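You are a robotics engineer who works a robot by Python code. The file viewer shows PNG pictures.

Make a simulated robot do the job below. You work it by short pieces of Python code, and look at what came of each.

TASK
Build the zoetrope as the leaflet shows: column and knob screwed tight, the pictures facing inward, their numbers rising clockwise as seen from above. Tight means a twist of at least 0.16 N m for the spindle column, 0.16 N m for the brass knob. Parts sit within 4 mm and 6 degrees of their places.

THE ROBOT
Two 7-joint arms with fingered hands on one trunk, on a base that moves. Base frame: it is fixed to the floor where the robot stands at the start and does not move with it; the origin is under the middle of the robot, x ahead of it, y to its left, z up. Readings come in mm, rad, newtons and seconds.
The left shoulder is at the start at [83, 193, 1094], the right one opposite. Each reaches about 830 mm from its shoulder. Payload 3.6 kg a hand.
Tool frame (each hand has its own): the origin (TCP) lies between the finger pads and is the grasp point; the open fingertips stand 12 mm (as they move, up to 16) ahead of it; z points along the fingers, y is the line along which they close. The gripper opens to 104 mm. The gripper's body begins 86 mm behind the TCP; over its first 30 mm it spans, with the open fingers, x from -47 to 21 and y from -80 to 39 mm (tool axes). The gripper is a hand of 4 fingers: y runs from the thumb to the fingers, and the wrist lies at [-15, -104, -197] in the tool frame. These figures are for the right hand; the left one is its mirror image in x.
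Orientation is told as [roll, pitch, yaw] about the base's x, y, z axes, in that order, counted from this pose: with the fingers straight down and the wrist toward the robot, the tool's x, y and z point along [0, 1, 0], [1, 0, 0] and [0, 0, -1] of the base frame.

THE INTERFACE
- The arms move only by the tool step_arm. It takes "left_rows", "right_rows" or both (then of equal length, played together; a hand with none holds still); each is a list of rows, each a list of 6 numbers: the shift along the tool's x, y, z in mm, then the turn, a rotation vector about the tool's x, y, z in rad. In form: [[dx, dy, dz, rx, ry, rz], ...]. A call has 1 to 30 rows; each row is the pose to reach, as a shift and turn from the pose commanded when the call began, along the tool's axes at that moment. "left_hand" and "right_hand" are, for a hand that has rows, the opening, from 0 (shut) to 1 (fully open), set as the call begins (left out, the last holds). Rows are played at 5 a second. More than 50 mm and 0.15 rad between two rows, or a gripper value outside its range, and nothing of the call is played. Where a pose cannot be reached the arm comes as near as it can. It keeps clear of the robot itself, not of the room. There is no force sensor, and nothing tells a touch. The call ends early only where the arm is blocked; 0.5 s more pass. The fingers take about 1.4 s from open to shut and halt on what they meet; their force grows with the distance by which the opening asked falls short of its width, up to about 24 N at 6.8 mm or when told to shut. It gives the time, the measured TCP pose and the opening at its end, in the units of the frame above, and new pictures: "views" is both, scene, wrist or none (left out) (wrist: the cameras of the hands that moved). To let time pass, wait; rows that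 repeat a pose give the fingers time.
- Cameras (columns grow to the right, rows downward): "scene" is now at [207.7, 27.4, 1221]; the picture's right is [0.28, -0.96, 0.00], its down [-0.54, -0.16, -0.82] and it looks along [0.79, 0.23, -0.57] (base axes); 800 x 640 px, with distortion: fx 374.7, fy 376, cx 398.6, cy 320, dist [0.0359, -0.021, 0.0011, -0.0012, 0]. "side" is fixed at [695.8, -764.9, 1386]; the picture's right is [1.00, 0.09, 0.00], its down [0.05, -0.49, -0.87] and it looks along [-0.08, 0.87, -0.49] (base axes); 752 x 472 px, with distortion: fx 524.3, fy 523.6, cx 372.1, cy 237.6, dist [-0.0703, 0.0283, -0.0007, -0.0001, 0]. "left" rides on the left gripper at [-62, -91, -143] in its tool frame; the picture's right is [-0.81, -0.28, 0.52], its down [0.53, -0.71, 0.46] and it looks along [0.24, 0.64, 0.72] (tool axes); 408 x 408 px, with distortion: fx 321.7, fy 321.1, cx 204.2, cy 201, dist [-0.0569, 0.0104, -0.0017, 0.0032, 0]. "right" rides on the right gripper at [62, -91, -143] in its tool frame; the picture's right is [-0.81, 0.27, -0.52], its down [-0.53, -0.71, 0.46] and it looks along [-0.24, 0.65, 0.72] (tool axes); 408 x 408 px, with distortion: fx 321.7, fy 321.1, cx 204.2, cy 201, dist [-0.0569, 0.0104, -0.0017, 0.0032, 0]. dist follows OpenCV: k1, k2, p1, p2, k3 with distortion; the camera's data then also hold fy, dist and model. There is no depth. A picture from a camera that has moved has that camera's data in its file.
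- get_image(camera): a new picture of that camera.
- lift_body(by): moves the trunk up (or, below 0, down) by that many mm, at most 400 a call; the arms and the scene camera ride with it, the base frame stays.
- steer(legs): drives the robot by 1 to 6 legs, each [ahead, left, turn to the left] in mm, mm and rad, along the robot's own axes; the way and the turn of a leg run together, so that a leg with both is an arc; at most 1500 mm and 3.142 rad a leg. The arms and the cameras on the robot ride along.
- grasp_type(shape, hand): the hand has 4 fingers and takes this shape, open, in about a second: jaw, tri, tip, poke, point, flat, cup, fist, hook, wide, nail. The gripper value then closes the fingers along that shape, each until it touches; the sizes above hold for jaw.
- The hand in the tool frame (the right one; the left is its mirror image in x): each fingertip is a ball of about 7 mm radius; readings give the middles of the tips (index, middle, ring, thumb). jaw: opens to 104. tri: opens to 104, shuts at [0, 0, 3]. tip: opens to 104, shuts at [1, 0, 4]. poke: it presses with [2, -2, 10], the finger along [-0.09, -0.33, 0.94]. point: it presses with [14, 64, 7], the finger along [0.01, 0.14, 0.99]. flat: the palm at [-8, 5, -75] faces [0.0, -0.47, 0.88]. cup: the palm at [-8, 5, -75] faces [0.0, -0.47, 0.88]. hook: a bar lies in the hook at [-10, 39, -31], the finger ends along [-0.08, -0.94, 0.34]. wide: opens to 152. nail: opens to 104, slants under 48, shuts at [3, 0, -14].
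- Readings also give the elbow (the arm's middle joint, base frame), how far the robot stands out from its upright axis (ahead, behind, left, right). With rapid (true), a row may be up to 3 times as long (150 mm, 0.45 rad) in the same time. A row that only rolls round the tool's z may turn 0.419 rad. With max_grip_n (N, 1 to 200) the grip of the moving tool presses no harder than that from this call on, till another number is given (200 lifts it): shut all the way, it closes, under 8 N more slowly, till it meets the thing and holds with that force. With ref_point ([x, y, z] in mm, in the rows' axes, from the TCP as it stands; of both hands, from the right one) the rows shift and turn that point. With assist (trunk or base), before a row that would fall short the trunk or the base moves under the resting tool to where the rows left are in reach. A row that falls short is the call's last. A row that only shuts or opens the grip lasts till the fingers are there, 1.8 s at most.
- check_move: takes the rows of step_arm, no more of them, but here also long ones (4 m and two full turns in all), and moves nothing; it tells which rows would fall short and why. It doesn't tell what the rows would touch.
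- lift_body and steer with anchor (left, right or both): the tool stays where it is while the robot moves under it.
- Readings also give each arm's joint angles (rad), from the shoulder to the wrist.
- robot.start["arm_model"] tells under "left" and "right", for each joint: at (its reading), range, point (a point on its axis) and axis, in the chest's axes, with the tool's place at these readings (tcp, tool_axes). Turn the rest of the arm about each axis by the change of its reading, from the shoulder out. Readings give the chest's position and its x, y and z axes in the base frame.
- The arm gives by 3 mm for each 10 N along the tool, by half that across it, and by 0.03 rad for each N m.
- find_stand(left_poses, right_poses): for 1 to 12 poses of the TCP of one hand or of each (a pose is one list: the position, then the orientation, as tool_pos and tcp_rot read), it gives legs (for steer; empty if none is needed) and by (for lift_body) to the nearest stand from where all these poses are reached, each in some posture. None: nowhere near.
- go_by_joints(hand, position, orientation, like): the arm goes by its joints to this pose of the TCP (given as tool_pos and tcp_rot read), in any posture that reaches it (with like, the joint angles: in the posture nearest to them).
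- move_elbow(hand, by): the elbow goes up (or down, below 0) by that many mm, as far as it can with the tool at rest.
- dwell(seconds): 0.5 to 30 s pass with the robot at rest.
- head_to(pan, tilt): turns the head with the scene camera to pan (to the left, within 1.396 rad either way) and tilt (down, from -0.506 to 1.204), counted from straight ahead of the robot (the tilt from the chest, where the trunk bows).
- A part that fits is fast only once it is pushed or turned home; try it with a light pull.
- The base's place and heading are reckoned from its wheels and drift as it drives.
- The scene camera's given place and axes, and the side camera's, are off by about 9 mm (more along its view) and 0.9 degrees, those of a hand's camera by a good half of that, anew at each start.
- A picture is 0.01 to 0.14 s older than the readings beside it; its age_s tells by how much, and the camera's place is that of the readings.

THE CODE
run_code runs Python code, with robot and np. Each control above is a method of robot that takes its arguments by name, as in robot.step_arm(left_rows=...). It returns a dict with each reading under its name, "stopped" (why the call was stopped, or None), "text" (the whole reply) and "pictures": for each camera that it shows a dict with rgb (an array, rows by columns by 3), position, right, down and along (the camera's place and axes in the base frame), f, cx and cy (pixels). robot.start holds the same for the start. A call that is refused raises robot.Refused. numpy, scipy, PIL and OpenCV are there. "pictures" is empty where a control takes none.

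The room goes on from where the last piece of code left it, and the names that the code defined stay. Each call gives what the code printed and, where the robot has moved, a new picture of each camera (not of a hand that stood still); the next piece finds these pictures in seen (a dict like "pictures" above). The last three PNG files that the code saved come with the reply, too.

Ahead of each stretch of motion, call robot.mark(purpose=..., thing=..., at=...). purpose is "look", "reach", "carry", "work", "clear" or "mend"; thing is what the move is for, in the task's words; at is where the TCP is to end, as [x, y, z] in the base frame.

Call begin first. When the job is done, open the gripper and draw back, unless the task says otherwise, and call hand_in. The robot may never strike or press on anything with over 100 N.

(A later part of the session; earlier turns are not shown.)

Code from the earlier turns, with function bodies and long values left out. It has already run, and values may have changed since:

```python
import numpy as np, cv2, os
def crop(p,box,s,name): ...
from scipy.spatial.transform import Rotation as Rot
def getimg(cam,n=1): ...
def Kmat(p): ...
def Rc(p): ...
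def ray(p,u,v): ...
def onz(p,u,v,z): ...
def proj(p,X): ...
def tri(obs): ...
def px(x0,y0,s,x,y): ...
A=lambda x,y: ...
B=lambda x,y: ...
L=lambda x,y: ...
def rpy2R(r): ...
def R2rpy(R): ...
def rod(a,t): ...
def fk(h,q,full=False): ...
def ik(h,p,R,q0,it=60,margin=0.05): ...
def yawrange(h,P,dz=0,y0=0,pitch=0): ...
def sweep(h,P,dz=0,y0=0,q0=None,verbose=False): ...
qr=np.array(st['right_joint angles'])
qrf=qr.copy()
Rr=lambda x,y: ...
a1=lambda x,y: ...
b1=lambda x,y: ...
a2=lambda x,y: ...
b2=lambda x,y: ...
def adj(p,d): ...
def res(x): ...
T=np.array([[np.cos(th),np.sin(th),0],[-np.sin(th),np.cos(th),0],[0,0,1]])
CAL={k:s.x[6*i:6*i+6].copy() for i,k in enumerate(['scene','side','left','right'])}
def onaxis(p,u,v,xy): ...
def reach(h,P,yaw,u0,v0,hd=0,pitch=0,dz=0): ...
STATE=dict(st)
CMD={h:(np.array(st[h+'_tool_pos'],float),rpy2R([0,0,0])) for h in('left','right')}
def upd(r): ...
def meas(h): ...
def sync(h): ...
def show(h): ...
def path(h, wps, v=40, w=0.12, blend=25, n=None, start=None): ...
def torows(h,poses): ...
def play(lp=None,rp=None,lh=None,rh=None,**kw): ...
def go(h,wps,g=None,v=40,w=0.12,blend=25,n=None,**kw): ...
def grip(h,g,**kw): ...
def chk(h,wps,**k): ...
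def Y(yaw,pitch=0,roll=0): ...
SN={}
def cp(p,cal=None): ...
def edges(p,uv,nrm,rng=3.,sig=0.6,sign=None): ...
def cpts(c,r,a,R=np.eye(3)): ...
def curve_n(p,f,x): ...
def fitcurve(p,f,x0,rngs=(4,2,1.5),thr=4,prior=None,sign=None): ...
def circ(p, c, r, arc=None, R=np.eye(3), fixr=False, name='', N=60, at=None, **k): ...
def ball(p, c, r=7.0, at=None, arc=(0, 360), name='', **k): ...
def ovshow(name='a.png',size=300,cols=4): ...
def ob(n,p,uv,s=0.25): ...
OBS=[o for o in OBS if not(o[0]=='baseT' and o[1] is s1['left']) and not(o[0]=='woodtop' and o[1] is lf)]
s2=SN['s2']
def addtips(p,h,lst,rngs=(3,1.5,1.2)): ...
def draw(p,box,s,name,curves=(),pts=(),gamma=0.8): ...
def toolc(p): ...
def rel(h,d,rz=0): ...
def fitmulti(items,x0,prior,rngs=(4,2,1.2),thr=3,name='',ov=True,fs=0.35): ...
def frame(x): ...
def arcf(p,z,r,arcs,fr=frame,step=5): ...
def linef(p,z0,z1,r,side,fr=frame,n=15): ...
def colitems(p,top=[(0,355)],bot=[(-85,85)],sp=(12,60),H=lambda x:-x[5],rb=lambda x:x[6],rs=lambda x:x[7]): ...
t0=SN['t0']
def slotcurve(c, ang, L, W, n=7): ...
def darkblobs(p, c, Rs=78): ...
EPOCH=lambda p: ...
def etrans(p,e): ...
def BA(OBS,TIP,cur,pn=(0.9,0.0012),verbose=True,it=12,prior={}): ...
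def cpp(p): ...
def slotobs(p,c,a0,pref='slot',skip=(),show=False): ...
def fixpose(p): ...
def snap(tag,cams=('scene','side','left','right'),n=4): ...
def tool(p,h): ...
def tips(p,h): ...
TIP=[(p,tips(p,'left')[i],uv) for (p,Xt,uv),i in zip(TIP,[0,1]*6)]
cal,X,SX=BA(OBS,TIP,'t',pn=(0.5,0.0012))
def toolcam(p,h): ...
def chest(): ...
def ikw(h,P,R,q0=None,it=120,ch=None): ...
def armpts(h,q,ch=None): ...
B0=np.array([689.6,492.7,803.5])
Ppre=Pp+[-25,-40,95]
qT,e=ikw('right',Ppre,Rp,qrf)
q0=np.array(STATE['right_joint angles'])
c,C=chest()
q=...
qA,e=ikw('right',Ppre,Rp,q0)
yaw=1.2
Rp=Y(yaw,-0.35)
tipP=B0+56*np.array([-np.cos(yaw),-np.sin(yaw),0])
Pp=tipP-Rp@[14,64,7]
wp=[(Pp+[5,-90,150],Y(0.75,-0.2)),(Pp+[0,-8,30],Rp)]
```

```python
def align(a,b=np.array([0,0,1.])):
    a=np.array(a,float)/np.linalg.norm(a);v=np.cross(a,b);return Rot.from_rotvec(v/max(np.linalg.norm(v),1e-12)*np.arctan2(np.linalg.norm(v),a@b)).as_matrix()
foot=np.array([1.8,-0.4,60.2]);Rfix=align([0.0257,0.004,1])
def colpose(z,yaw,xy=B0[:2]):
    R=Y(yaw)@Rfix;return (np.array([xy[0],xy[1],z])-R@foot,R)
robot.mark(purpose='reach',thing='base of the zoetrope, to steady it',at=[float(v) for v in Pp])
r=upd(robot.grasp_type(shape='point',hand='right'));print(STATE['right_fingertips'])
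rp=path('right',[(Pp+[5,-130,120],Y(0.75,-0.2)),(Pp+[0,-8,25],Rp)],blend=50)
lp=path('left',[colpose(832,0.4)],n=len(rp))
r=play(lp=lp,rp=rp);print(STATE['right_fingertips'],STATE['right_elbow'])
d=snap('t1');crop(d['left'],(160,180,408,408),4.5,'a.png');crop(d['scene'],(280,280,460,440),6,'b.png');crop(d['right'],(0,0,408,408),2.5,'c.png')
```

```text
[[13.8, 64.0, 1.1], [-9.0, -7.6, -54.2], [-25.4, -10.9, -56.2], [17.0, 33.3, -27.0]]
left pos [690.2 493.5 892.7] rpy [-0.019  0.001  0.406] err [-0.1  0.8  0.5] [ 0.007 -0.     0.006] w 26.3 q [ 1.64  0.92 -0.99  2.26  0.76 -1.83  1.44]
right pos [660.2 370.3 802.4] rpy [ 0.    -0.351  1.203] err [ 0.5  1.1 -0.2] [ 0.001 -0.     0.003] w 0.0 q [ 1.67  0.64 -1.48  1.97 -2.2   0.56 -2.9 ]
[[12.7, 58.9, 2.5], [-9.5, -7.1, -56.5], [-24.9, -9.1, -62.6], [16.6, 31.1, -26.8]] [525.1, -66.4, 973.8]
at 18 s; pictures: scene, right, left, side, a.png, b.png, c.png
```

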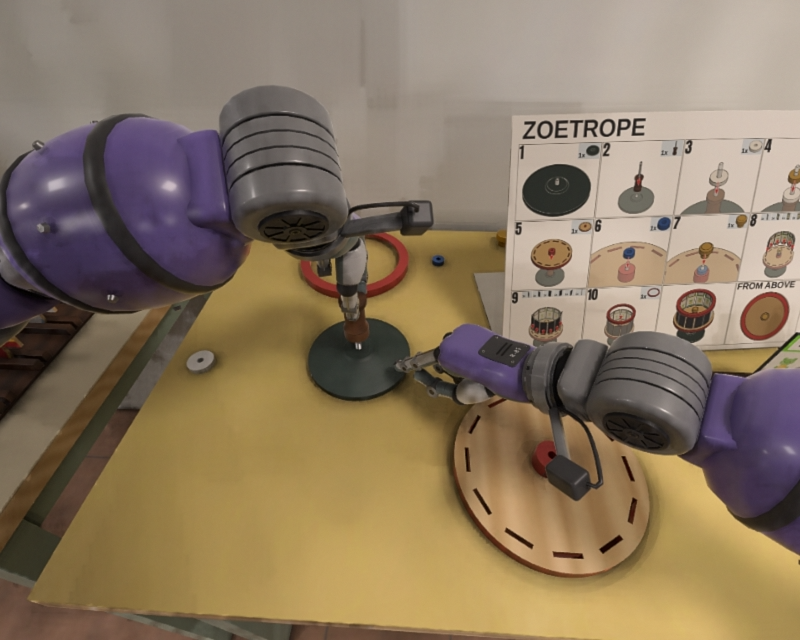

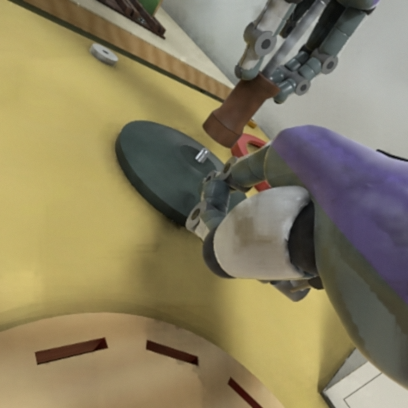

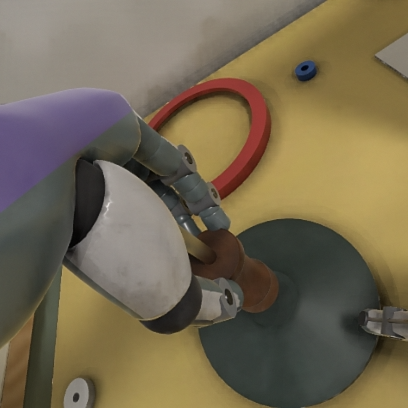

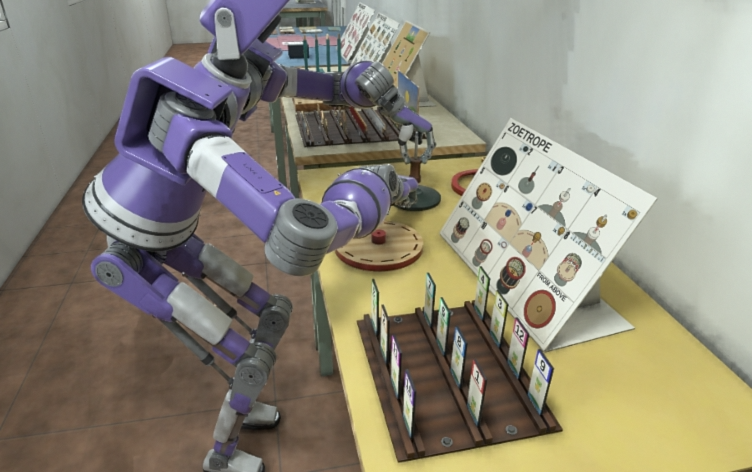

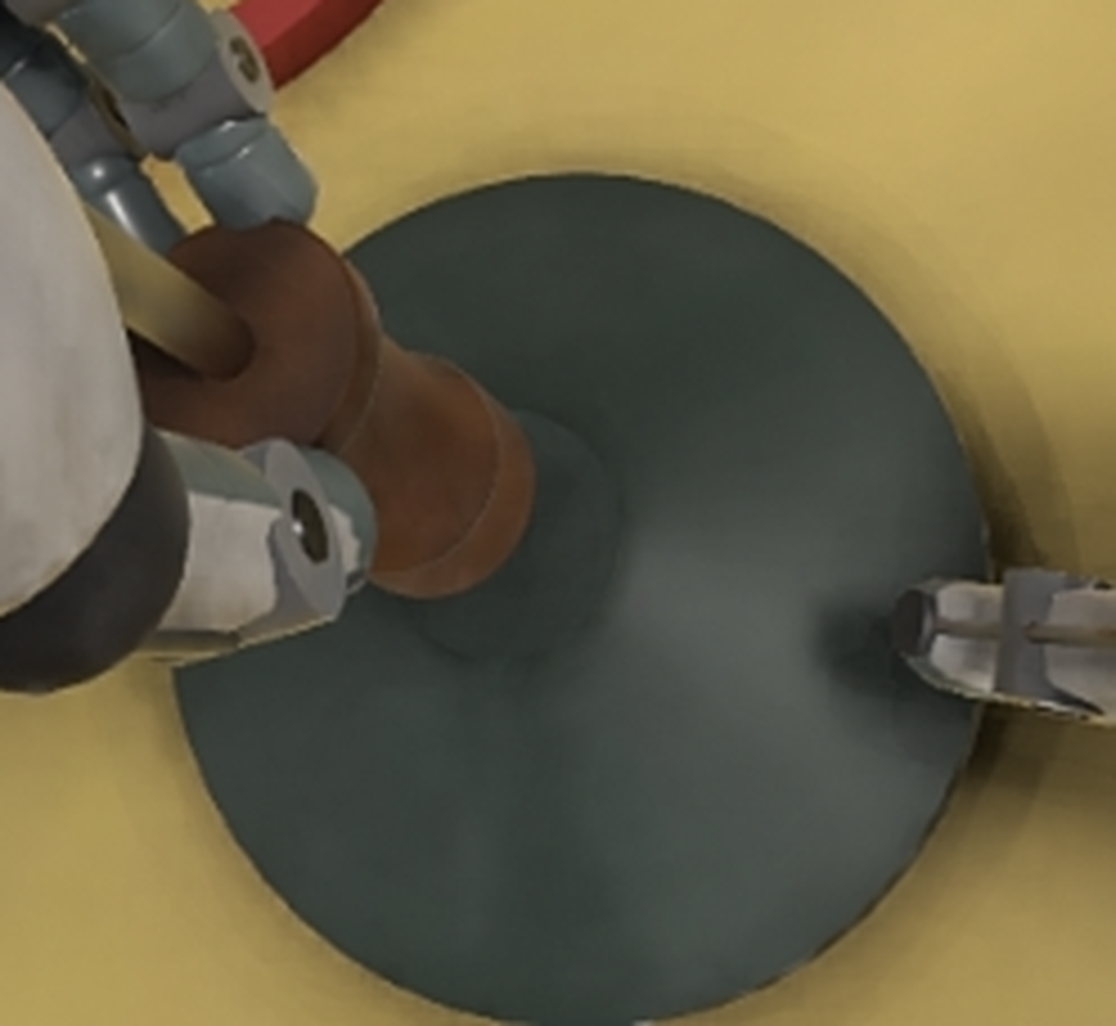

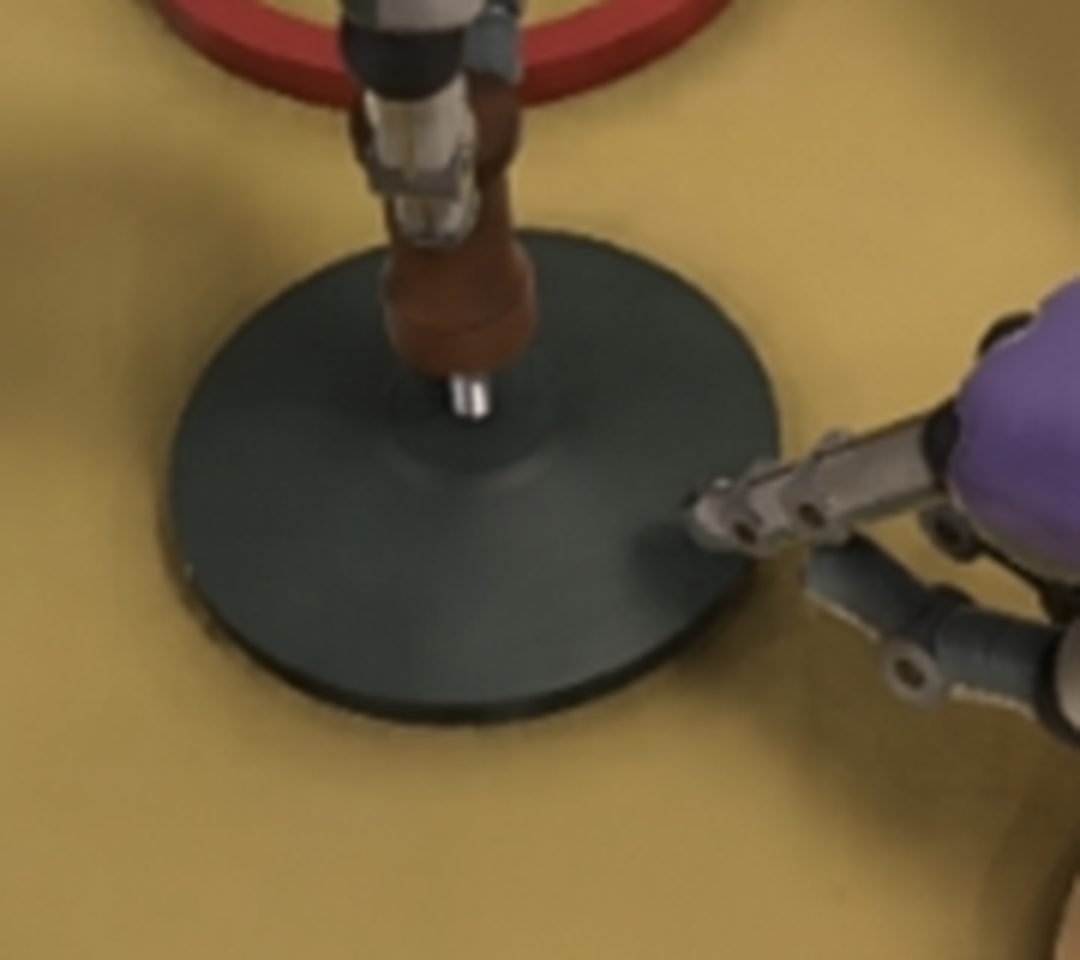

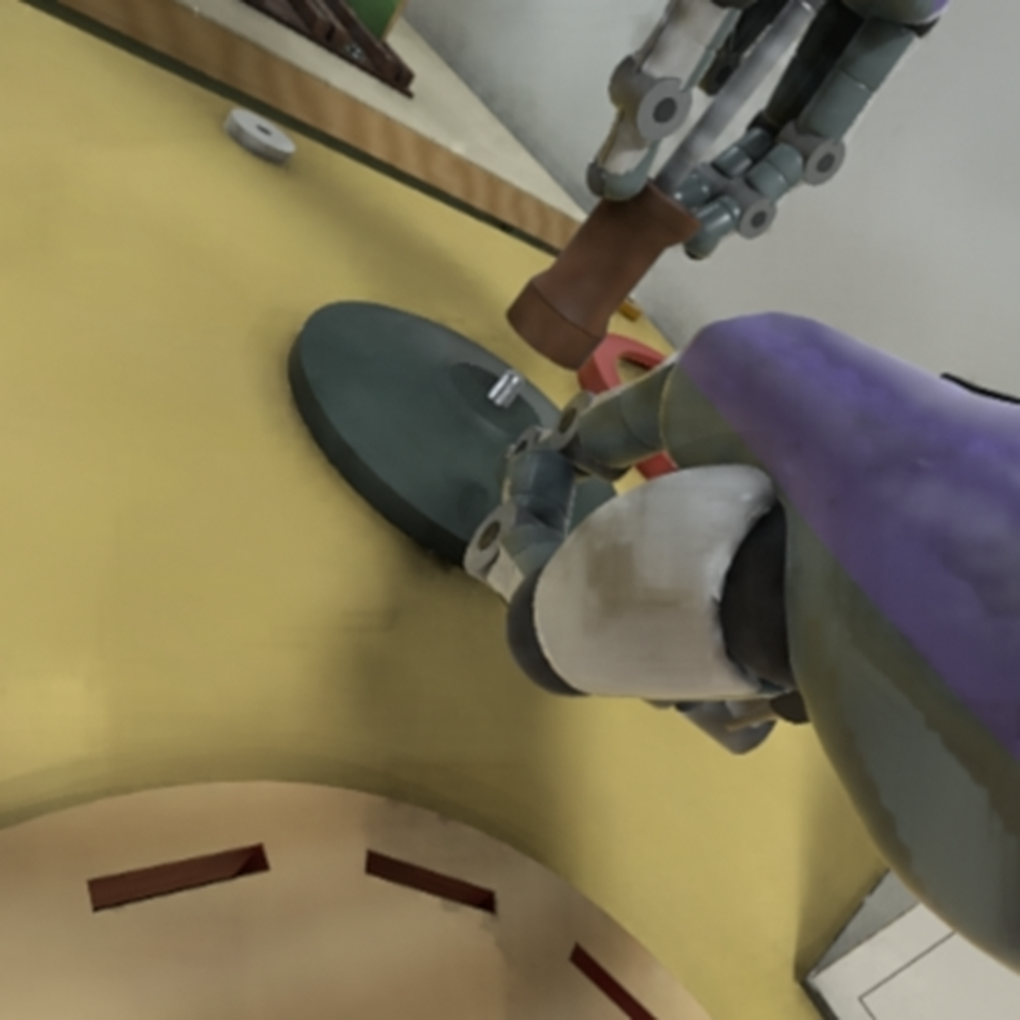

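```python
t1=SN['t1'];r1=t1['right'];q=cp(r1)
print(proj(q,[X['white'],X['baseT'],X['lfBL']]),px(0,0,2.5,262,130),px(0,0,2.5,808,983))
o,im=darkblobs(q,np.array([617.6,240.1,795]),84.5);print(o)
print(slotobs(r1,[617.6,240.1,795],np.radians(-12.9)).keys(),slotobs(t1['scene'],[617.6,240.1,795],np.radians(-12.9)).keys())
ob('white',r1,circ(q,X['white'],17,at=px(0,0,2.5,262,130),name='white',rngs=(1.5,1.2))[2],0.3)
ob('lfBL',r1,px(0,0,2.5,808,983),1.0)
for p in (t1['left'],t1['scene']):
    ob('white',p,circ(cp(p),X['white'],17,name='white',rngs=(3,2,1.2))[2]);ob('blue',p,circ(cp(p),X['blue'],11,name='blue',rngs=(2.5,1.2))[2],0.4)
    ob('baseT',p,circ(cp(p),X['baseT'],70,arc=[(95,265)],name='base',rngs=(3,1.5))[2],0.4)
ob('stud',r1,px(0,0,2.5,514,377),0.5);ob('stud',t0['scene'],px(290,250,7,477,645),0.4);ob('stud',s2['left'],px(0,0,3,573,277),0.5);ob('stud',t0['left'],(304.79,285.86),0.3)
cal,X,SX=BA(OBS,TIP,'t',pn=(0.5,0.0012));CAL.update(cal)
for n in ('baseT','stud','white'): print(n,X[n].round(1),SX[n].round(1))
lq,sq,rq=[cpp(t1[c]) for c in('left','scene','right')]
P_,R=tool(t1['left'],'left');top=P_+R@[0.3,-0.7,0.2]
its=colitems(lq,[(-10,170)],[(-40,85)],(4,16),-60,16.5,4)+colitems(sq,None,[(-85,85)],None,-60,16.5,4)+[arcf(rq,-60,16.5,[(-80,80)]),linef(rq,-58,-49,16.5,1,n=8),linef(rq,-58,-49,16.5,-1,n=8),linef(rq,10,40,4,1),linef(rq,10,40,4,-1)]
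xc=fitmulti(its,[*top,0,0],[3,3,3,.05,.05],name='col');c_,R_=frame(xc);print('foot',c_-60*R_[:,2],'pred',P_+R@foot)
xs=fitmulti([linef(rq,-10,-2,3.9,1,n=8),linef(rq,-10,-2,3.9,-1,n=8),linef(sq,-10,-5,3.9,1,n=5),linef(sq,-10,-5,3.9,-1,n=5)],[*X['stud'],0,0],[3,3,.1,.001,.001],name='stud',rngs=(1.5,1))
ovshow('a.png')
```

```text
[[106.034  52.473]
 [190.185 171.563]
 [321.191 393.8  ]] (104.3, 51.5) (322.7, 392.7)
[(array([592.896, 320.931]), array([ 4.558, 26.996])), (array([636.756, 322.848]), array([ 4.476, 27.188]))]
dict_keys([4, 3]) dict_keys([9, 10, 8, 7, 6, 5, 4, 3])
white right t1 [606.83 693.97 787.5 ] r 17.00 px [105.08  51.65] inl 49/60 md 0.20
white left t1 [607.42 695.18 787.5 ] r 17.19 px [ 75.5  397.16] inl 38/60 md 0.01
blue left t1 [939.74 452.64 788.09] r 10.85 px [304.33  67.58] inl 60/60 md 0.09
base left t1 [689.74 493.91 790.02] r 70.30 px [275.77 301.74] inl 18/29 md 0.10
white scene t1 [607.64 692.62 787.5 ] r 17.07 px [199.9  359.72] inl 60/60 md 0.02
blue scene t1 [939.42 452.47 788.09] r 10.72 px [437.85 258.44] inl 58/60 md 0.10
base scene t1 [689.55 493.37 790.02] r 69.95 px [359.05 353.27] inl 28/29 md 0.02
rms 0.38 epochs {'s': array([-0.472,  0.171,  0.   ])} worst [('c5R', ('s0', 'scene'), array([-0.7, -0.8])), ('c4R', ('s0', 'scene'), array([-0.1, -1.1])), ('c11L', ('s0', 'side'), array([ 0.6, -0.7])), ('stud', ('t0', 'scene'), array([0.2, 0.5]))]
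scene [-2.   3.  12.6] [7.8 1.4 7.5] +- [0.9 0.9 0.6] [1.8 1.5 1.2]
side [ 1.6  4.9 10.7] [-4.5  0.5 -1.6] +- [2.6 2.2 3.2] [1.7 2.2 3. ]
left [-3.   4.8  9.9] [-0.2 -6.5 -3.6] +- [0.6 0.5 0.6] [1.8 1.9 1.5]
right [ 2.4 -3.3 -5.1] [2.8 1.8 3.2] +- [0.8 0.8 0.7] [2.3 2.3 2.3]
baseT [689.5 493.1 790.3] [0.7 0.6 0.9]
stud [689.1 492.8 814.8] [0.7 0.6 0.8]
white [607.6 692.4 788.2] [0.7 1.1 0.9]
col [689.186 492.741 892.255   0.008  -0.009] +- [0.13  0.167 0.128 0.003 0.003] inl 156/207 md 0.20
foot [689.704 493.206 832.259] pred [689.518 493.921 832.477]
stud [690.433 494.264 814.838   0.      0.   ] +- [0.567 0.853 0.167 0.002 0.002] inl 26/26 md 0.21
at 18 s; pictures: a.png
```

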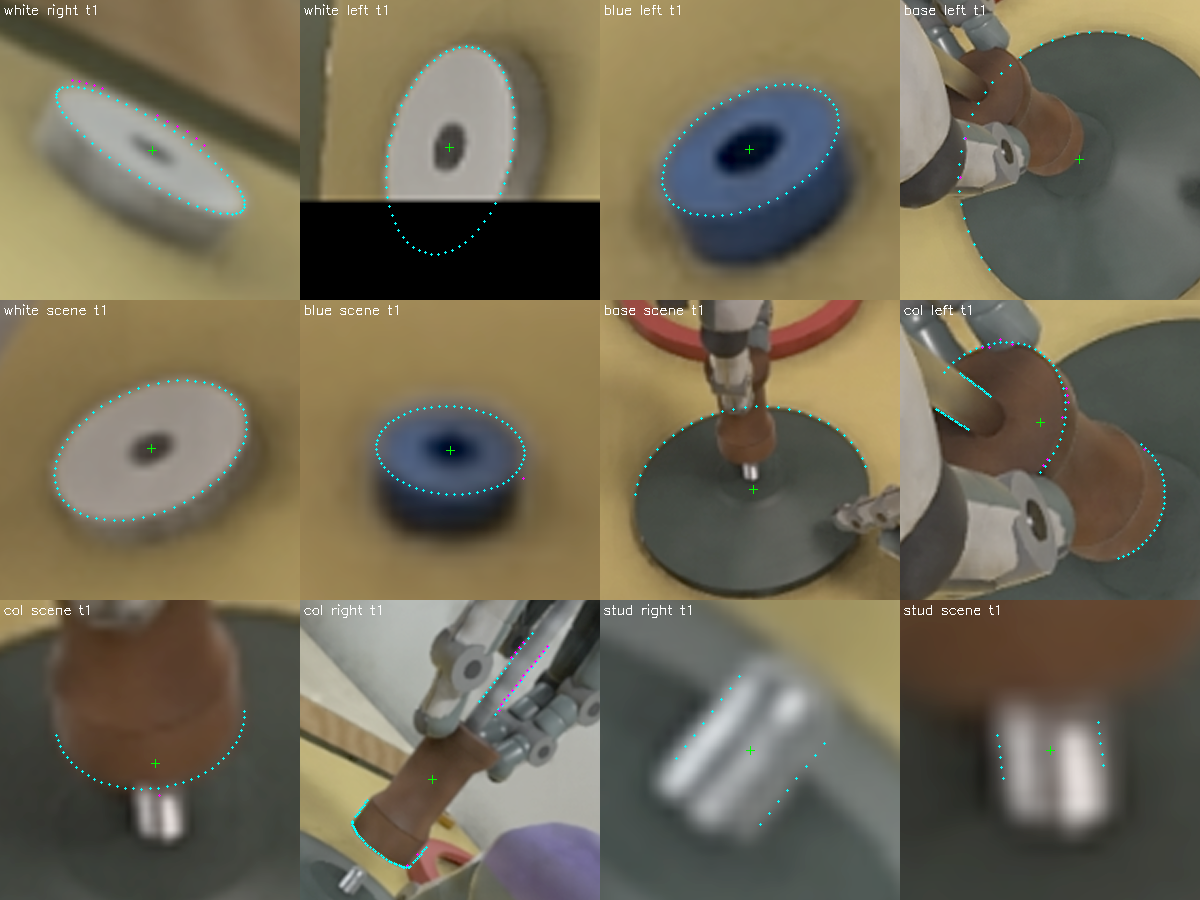

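```python
B0=np.array([689.5,493.0,803.5])
pr,Rr_=CMD['right'];bc=pr+Rr_@[12.7,58.9,2.5];tgt=np.r_[B0[:2]+57*np.array([-np.cos(1.2),-np.sin(1.2)]),796.5];print(bc,tgt)
robot.mark(purpose='carry',thing='spindle column',at=[690,493,872])
pl,Rl=CMD['left']
rp=path('right',[(pr+tgt-bc,Rr_)],n=5);lp=path('left',[(pl+[-0.2,-0.2,-20.5],Rl)],n=7)
r=play(lp=lp,rp=rp);print(STATE['right_fingertips'],STATE['left_fingertips'])
d=snap('t2');crop(d['left'],(160,180,408,408),4.5,'a.png');crop(d['scene'],(280,280,460,440),6,'b.png');crop(d['right'],(100,30,300,230),5,'c.png')
```

```text
[668.225 426.131 820.478] [668.846 439.874 796.5  ]
left pos [689.7 492.8 871.6] rpy [-0.019  0.003  0.406] err [-0.4  0.3 -0.1] [0.006 0.002 0.006] w 25.9 q [ 1.59  0.93 -1.02  2.26  0.71 -1.79  1.45]
right pos [661.1 384.  777.9] rpy [ 0.001 -0.353  1.199] err [ 0.8  1.1 -0.8] [ 0.003 -0.    -0.001] w 96.3 q [ 1.71  0.59 -1.6   1.91 -2.31  0.47 -2.78]
[[14.3, 65.1, -2.5], [-9.5, -7.1, -56.5], [-24.9, -9.1, -62.6], [16.6, 31.1, -26.8]] [[-9.3, 18.8, 4.6], [9.3, 20.4, 3.1], [24.5, -4.0, -65.1], [-0.3, -21.9, 3.3]]
at 20 s; pictures: scene, right, left, side, a.png, b.png, c.png
```

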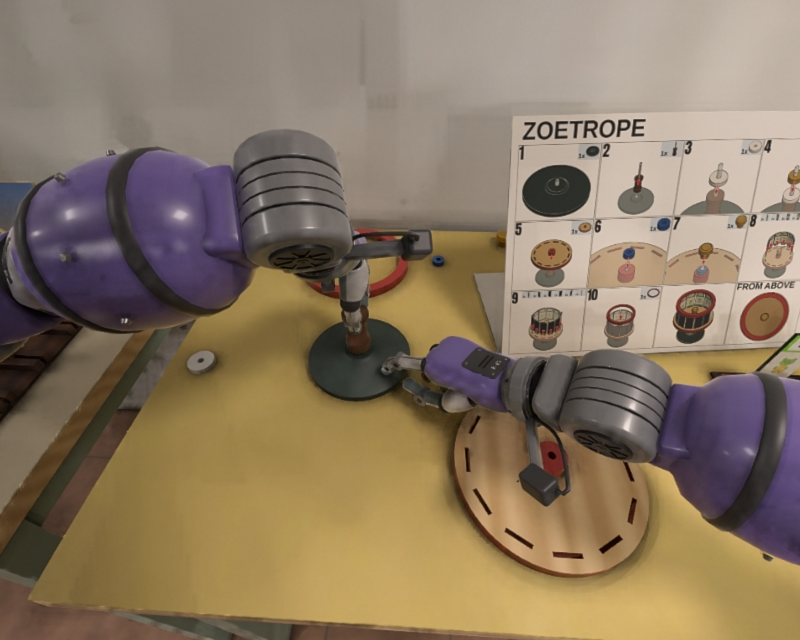

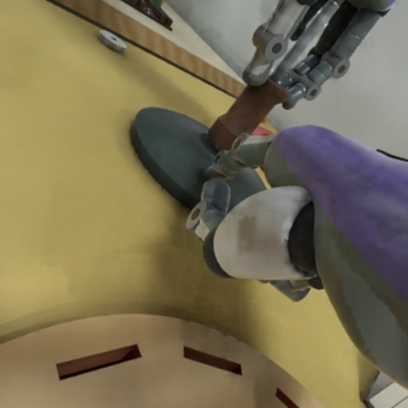

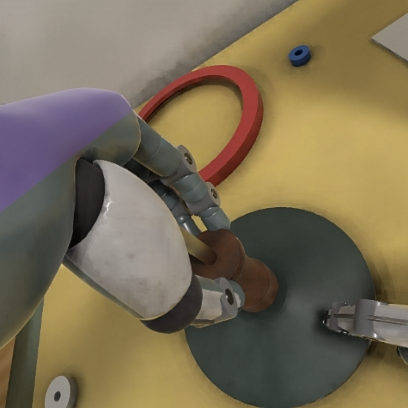

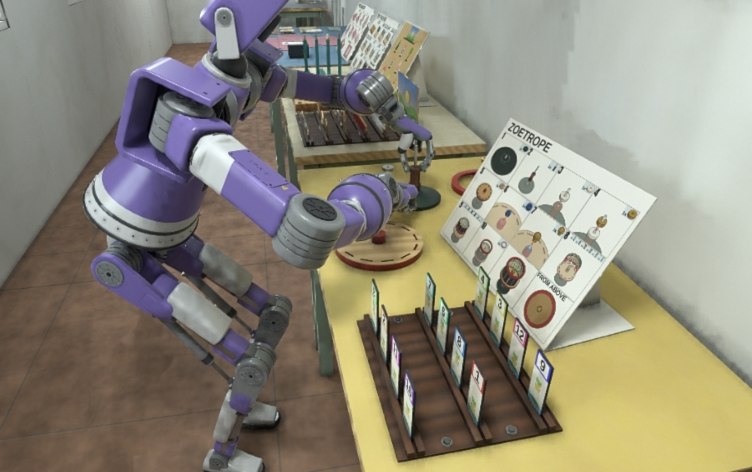

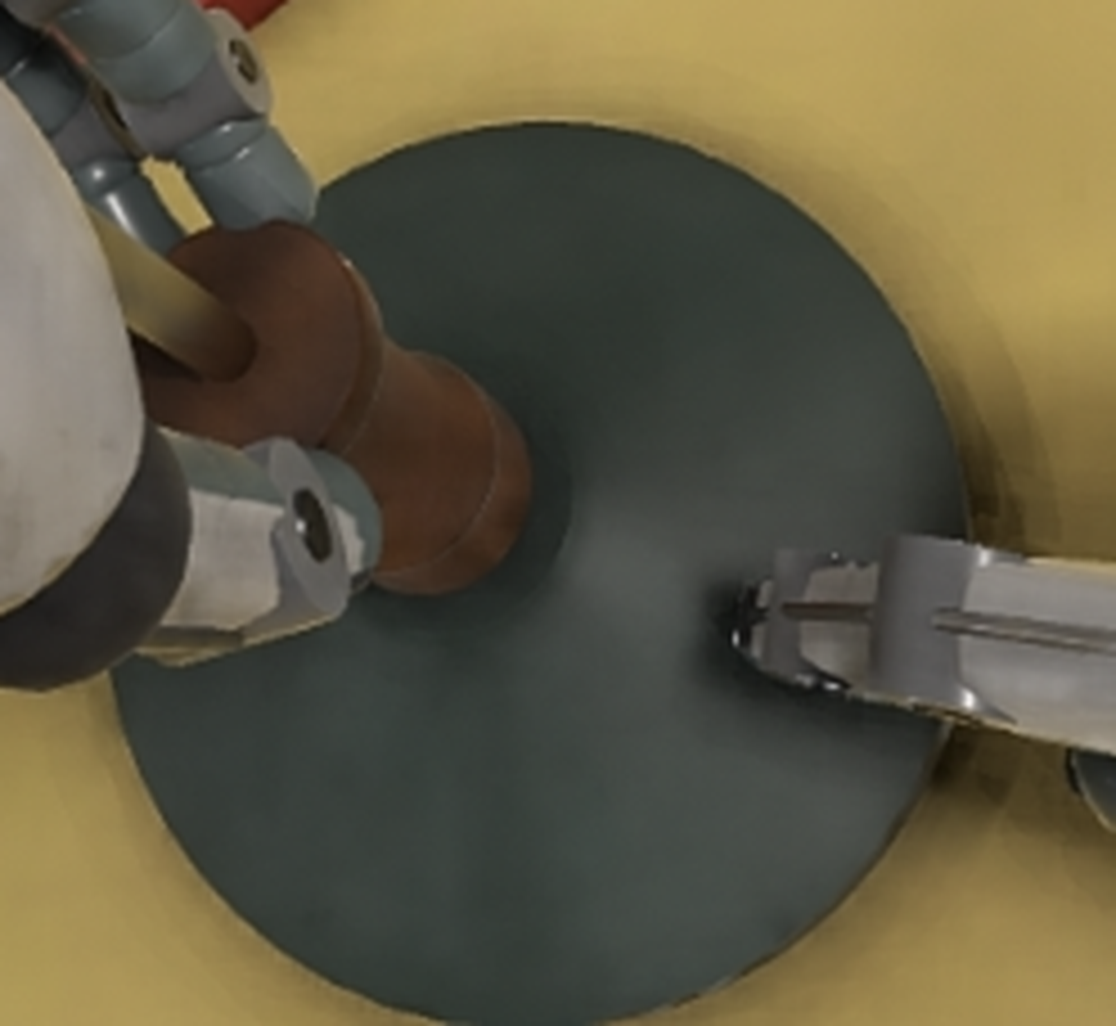

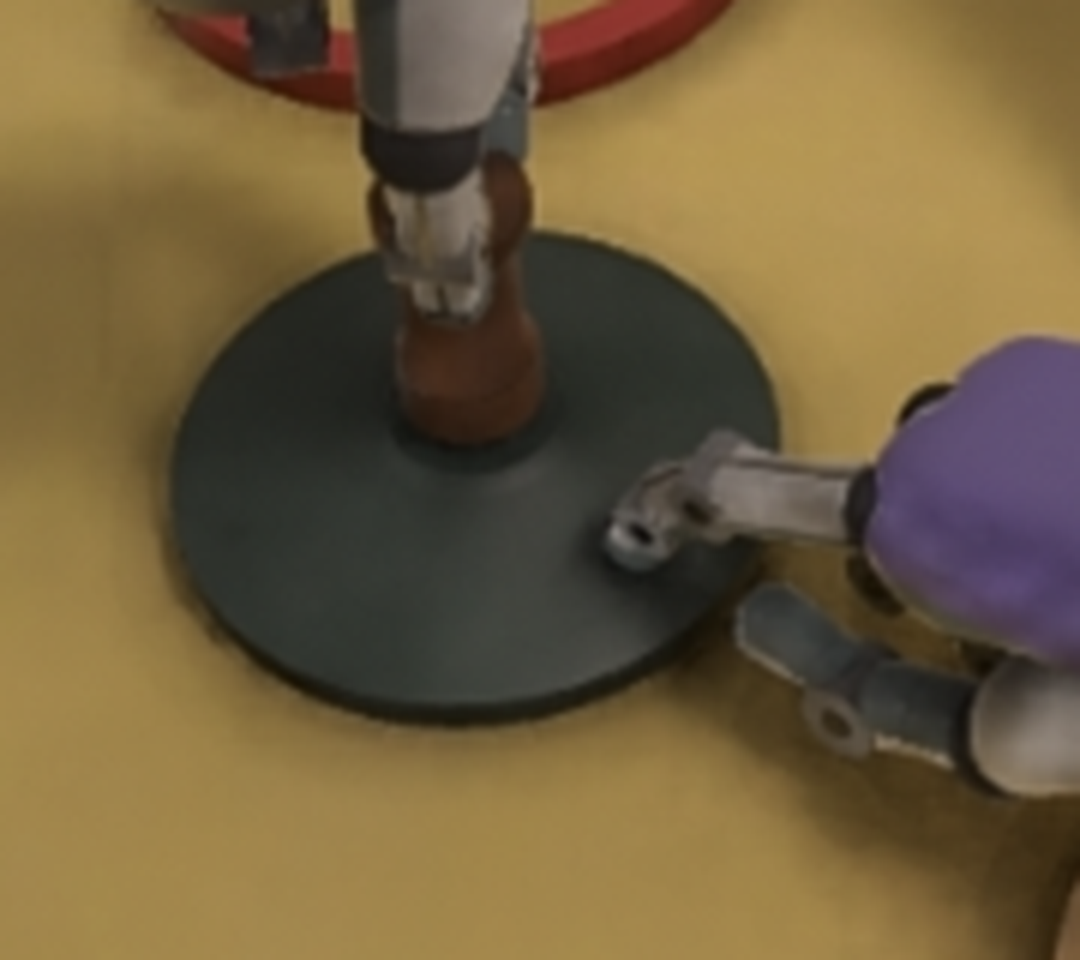

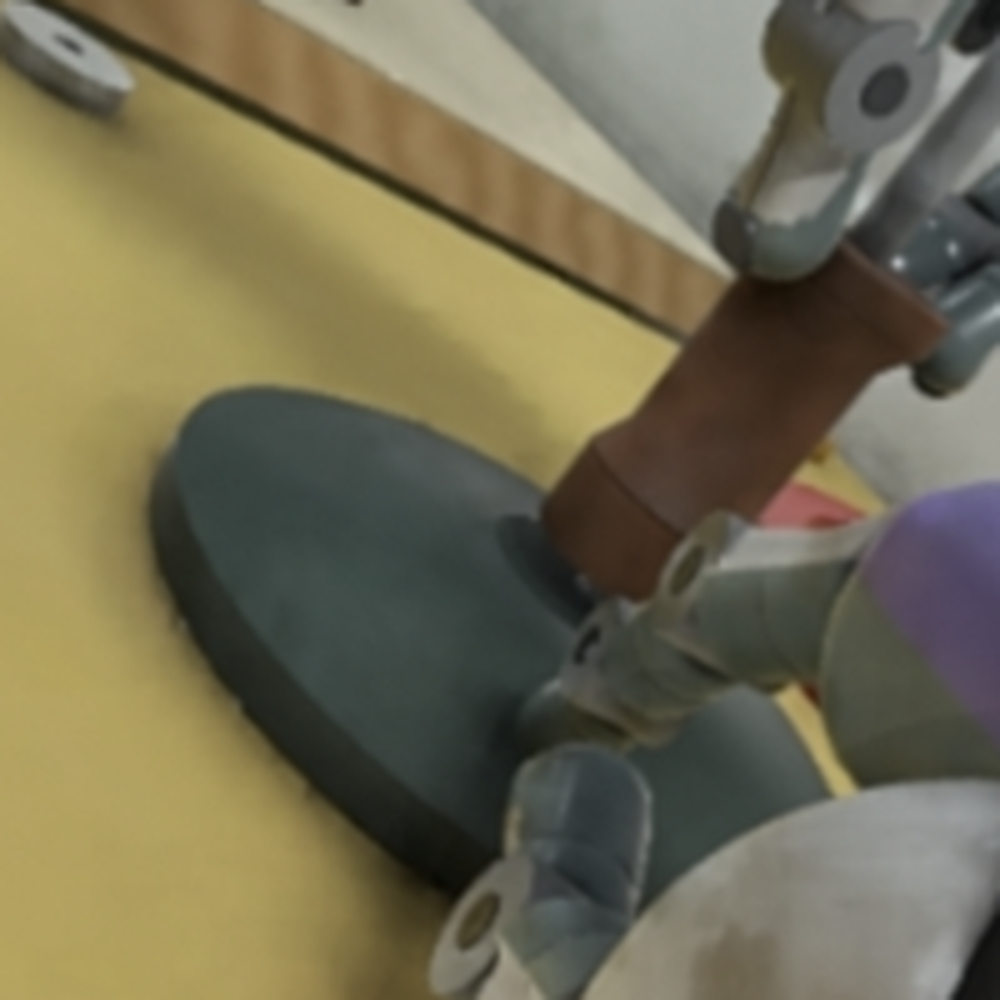

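```python
robot.mark(purpose='work',thing='spindle column',at=[690,493,864])
pr,Rr_=CMD['right'];pl,Rl=CMD['left']
r=play(lp=path('left',[(pl+[0,0,-3.5],Rl)],n=3),rp=path('right',[(pr+[0,0,-4],Rr_)],n=3));print(STATE['right_fingertips'],STATE['left_fingertips'])
d=snap('t3')
def colinhand(p):
    x=fitmulti(colitems(toolcam(p,'left'),[(-10,170)],[(-40,85)],(4,16),-60,16.5,4),[0.3,.7,-.2,0,-0.02],[2,2,2,.05,.05],name='inhand',ov=False);return x
for t_ in('t1','t2','t3'): colinhand(SN[t_]['left'])
crop(d['scene'],(280,280,500,440),5,'b.png');crop(d['right'],(100,30,300,300),4,'c.png')
```

```text
left pos [690.8 492.3 871.1] rpy [-0.025 -0.003  0.406] err [ 0.7 -0.2  2.9] [ 0.003 -0.006  0.006] w 25.5 q [ 1.58  0.93 -1.02  2.26  0.7  -1.78  1.45]
right pos [661.2 383.7 778. ] rpy [ 0.    -0.362  1.2  ] err [0.9 0.8 3.3] [ 0.011 -0.004  0.   ] w 0.0 q [ 1.7   0.59 -1.6   1.91 -2.32  0.46 -2.78]
[[14.0, 65.0, -1.2], [-9.5, -7.1, -56.5], [-24.9, -9.1, -62.6], [16.6, 31.1, -26.8]] [[-9.3, 18.8, 4.6], [8.6, 19.6, 4.2], [24.5, -4.0, -65.1], [-0.3, -21.9, 3.3]]
inhand [ 0.365  0.525 -0.988 -0.004 -0.024] +- [0.2   0.35  0.577 0.003 0.003] inl 79/93 md 0.11
inhand [ 0.294  0.74  -1.079 -0.017 -0.032] +- [0.21  0.355 0.605 0.003 0.003] inl 79/93 md 0.12
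inhand [ 0.483  0.151 -0.952 -0.003 -0.035] +- [0.223 0.38  0.624 0.004 0.003] inl 77/93 md 0.15
at 20 s; pictures: scene, right, side, b.png, c.png
```

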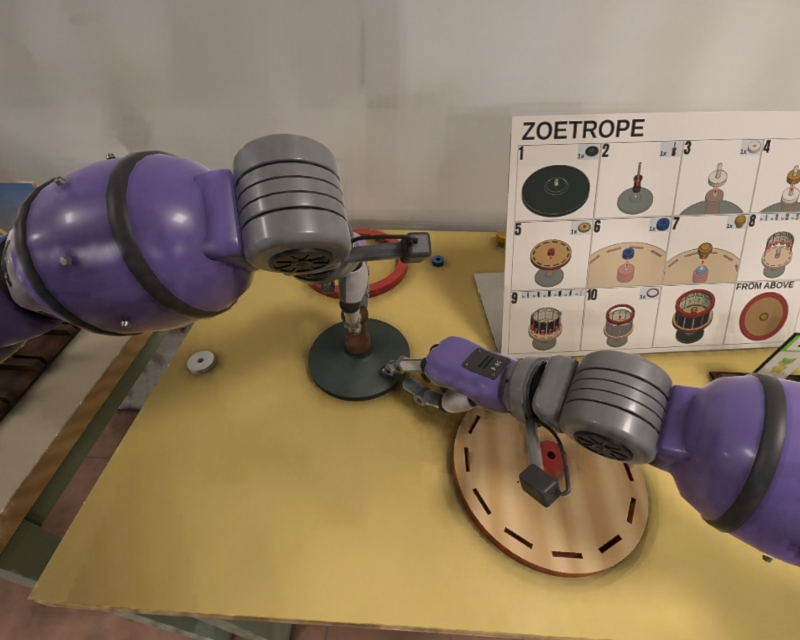

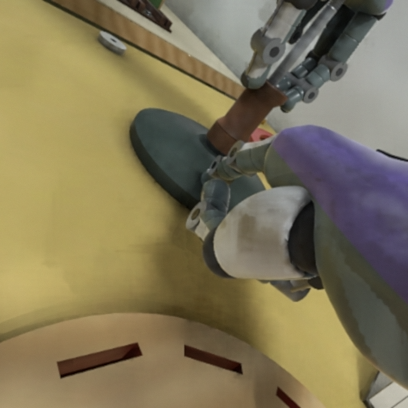

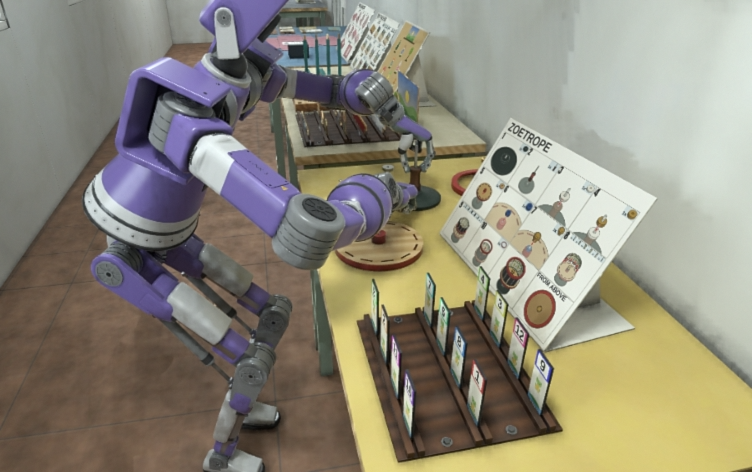

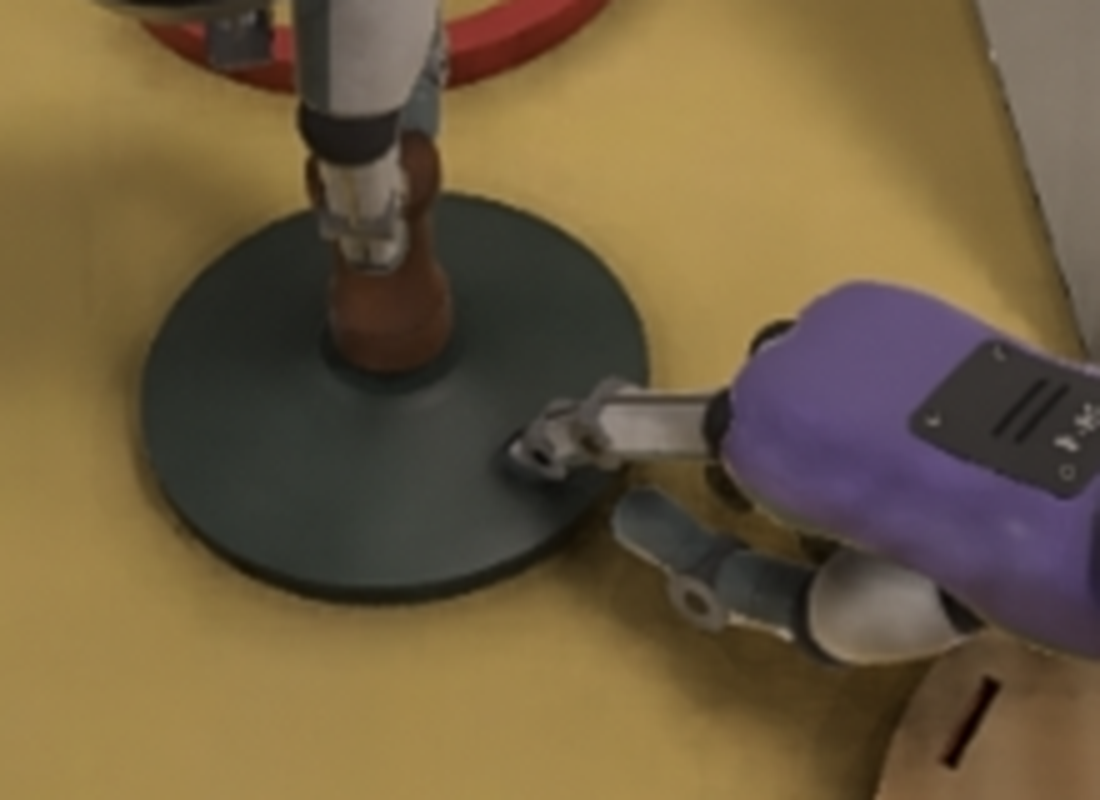

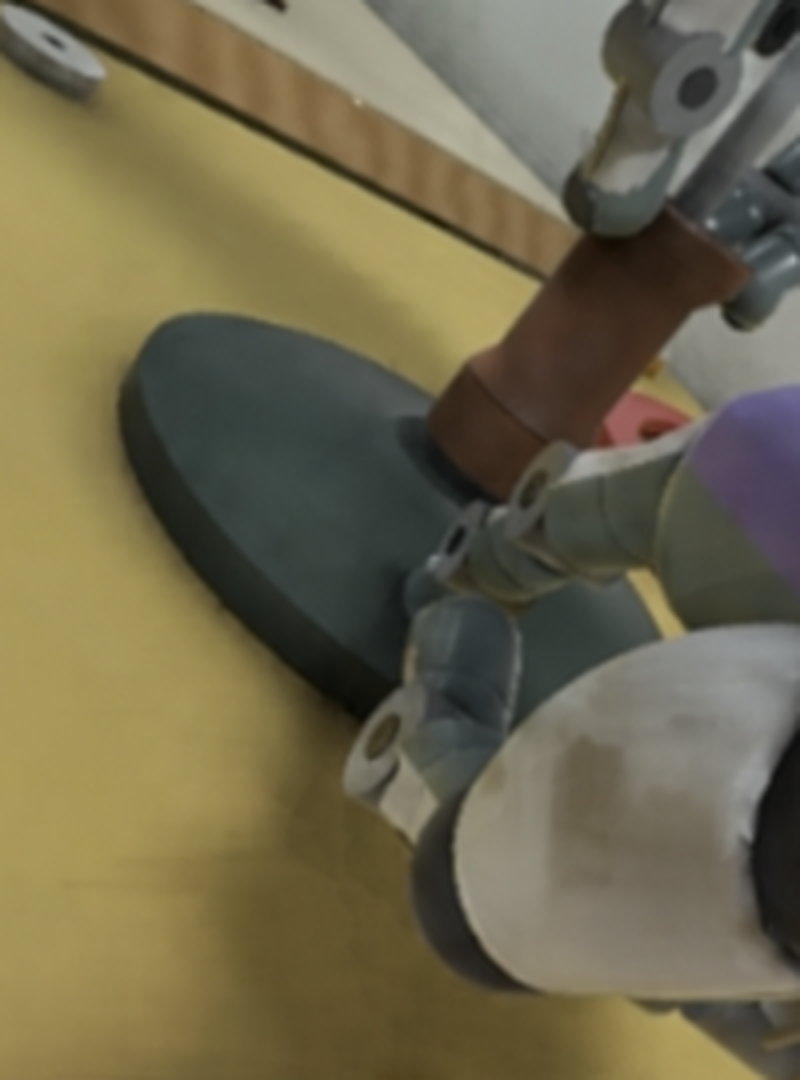

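```python
def arcposes(h,c,ang,dz=0,step=0.135,start=None):
    p0,Ra=start or CMD[h];n=int(np.ceil(abs(ang)/step+(1.2 if abs(ang)>step else 0)));wt=np.ones(n)
    if n>=3: wt[0]=.5;wt[-1]=.4
    s=np.cumsum(wt)/wt.sum();c=np.array([c[0],c[1],0.]);out=[]
    for t in s:
        Rz=Rot.from_euler('z',ang*t).as_matrix();out.append((c+Rz@(p0-c)+[0,0,dz*t],Rz@Ra))
    return out
pm,Rm=meas('left');ax_=CMD['left'][0]+CMD['left'][1]@[0.3,-0.6,0];print(ax_)
ps=arcposes('left',ax_,-3.3)
print(robot.check_move(left_rows=torows('left',ps))['text'])
r=play(lp=ps);print(STATE['left_fingertips']);show('right')
d=snap('t4');colinhand(d['left'])
crop(d['scene'],(280,280,500,440),5,'b.png');crop(d['right'],(100,30,300,300),4,'c.png')
```

```text
[689.419 492.559 868.219]
left hand would fall short: row 25, 26 (row 25: joint 3, 7 at its end (1 is at the shoulder); short by 2.0 mm and 1.222 rad; another posture of the arm reaches the last pose; with assist the robot looks for a place from which the rows are in reach)
left fingertips at the last pose, as now bent (base frame): [[668.0, 497.0, 865.0], [671.0, 479.0, 864.0], [699.0, 467.0, 933.0], [710.0, 498.0, 866.0]]
left pos [688.5 494.5 870.2] rpy [-0.027  0.005 -2.896] err [-0.3  1.8  2. ] [ 0.002 -0.001  0.004] w 24.4 q [ 2.04  0.63 -1.48  1.28  1.99 -1.98 -2.14]
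[[-8.5, 18.0, 3.8], [9.7, 19.1, 3.8], [24.5, -4.0, -65.1], [-0.8, -23.9, 3.0]]
right pos [662.  385.7 779.5] rpy [ 0.003 -0.367  1.202] err [1.7 2.8 4.8] [ 0.017 -0.004  0.003] w 96.2 q [ 1.71  0.59 -1.61  1.91 -2.33  0.45 -2.76]
inhand [ 0.527  2.589 -1.188 -0.014 -0.039] +- [0.21  0.355 0.663 0.003 0.002] inl 81/93 md 0.09
at 26 s; pictures: scene, right, left, side, b.png, c.png
```

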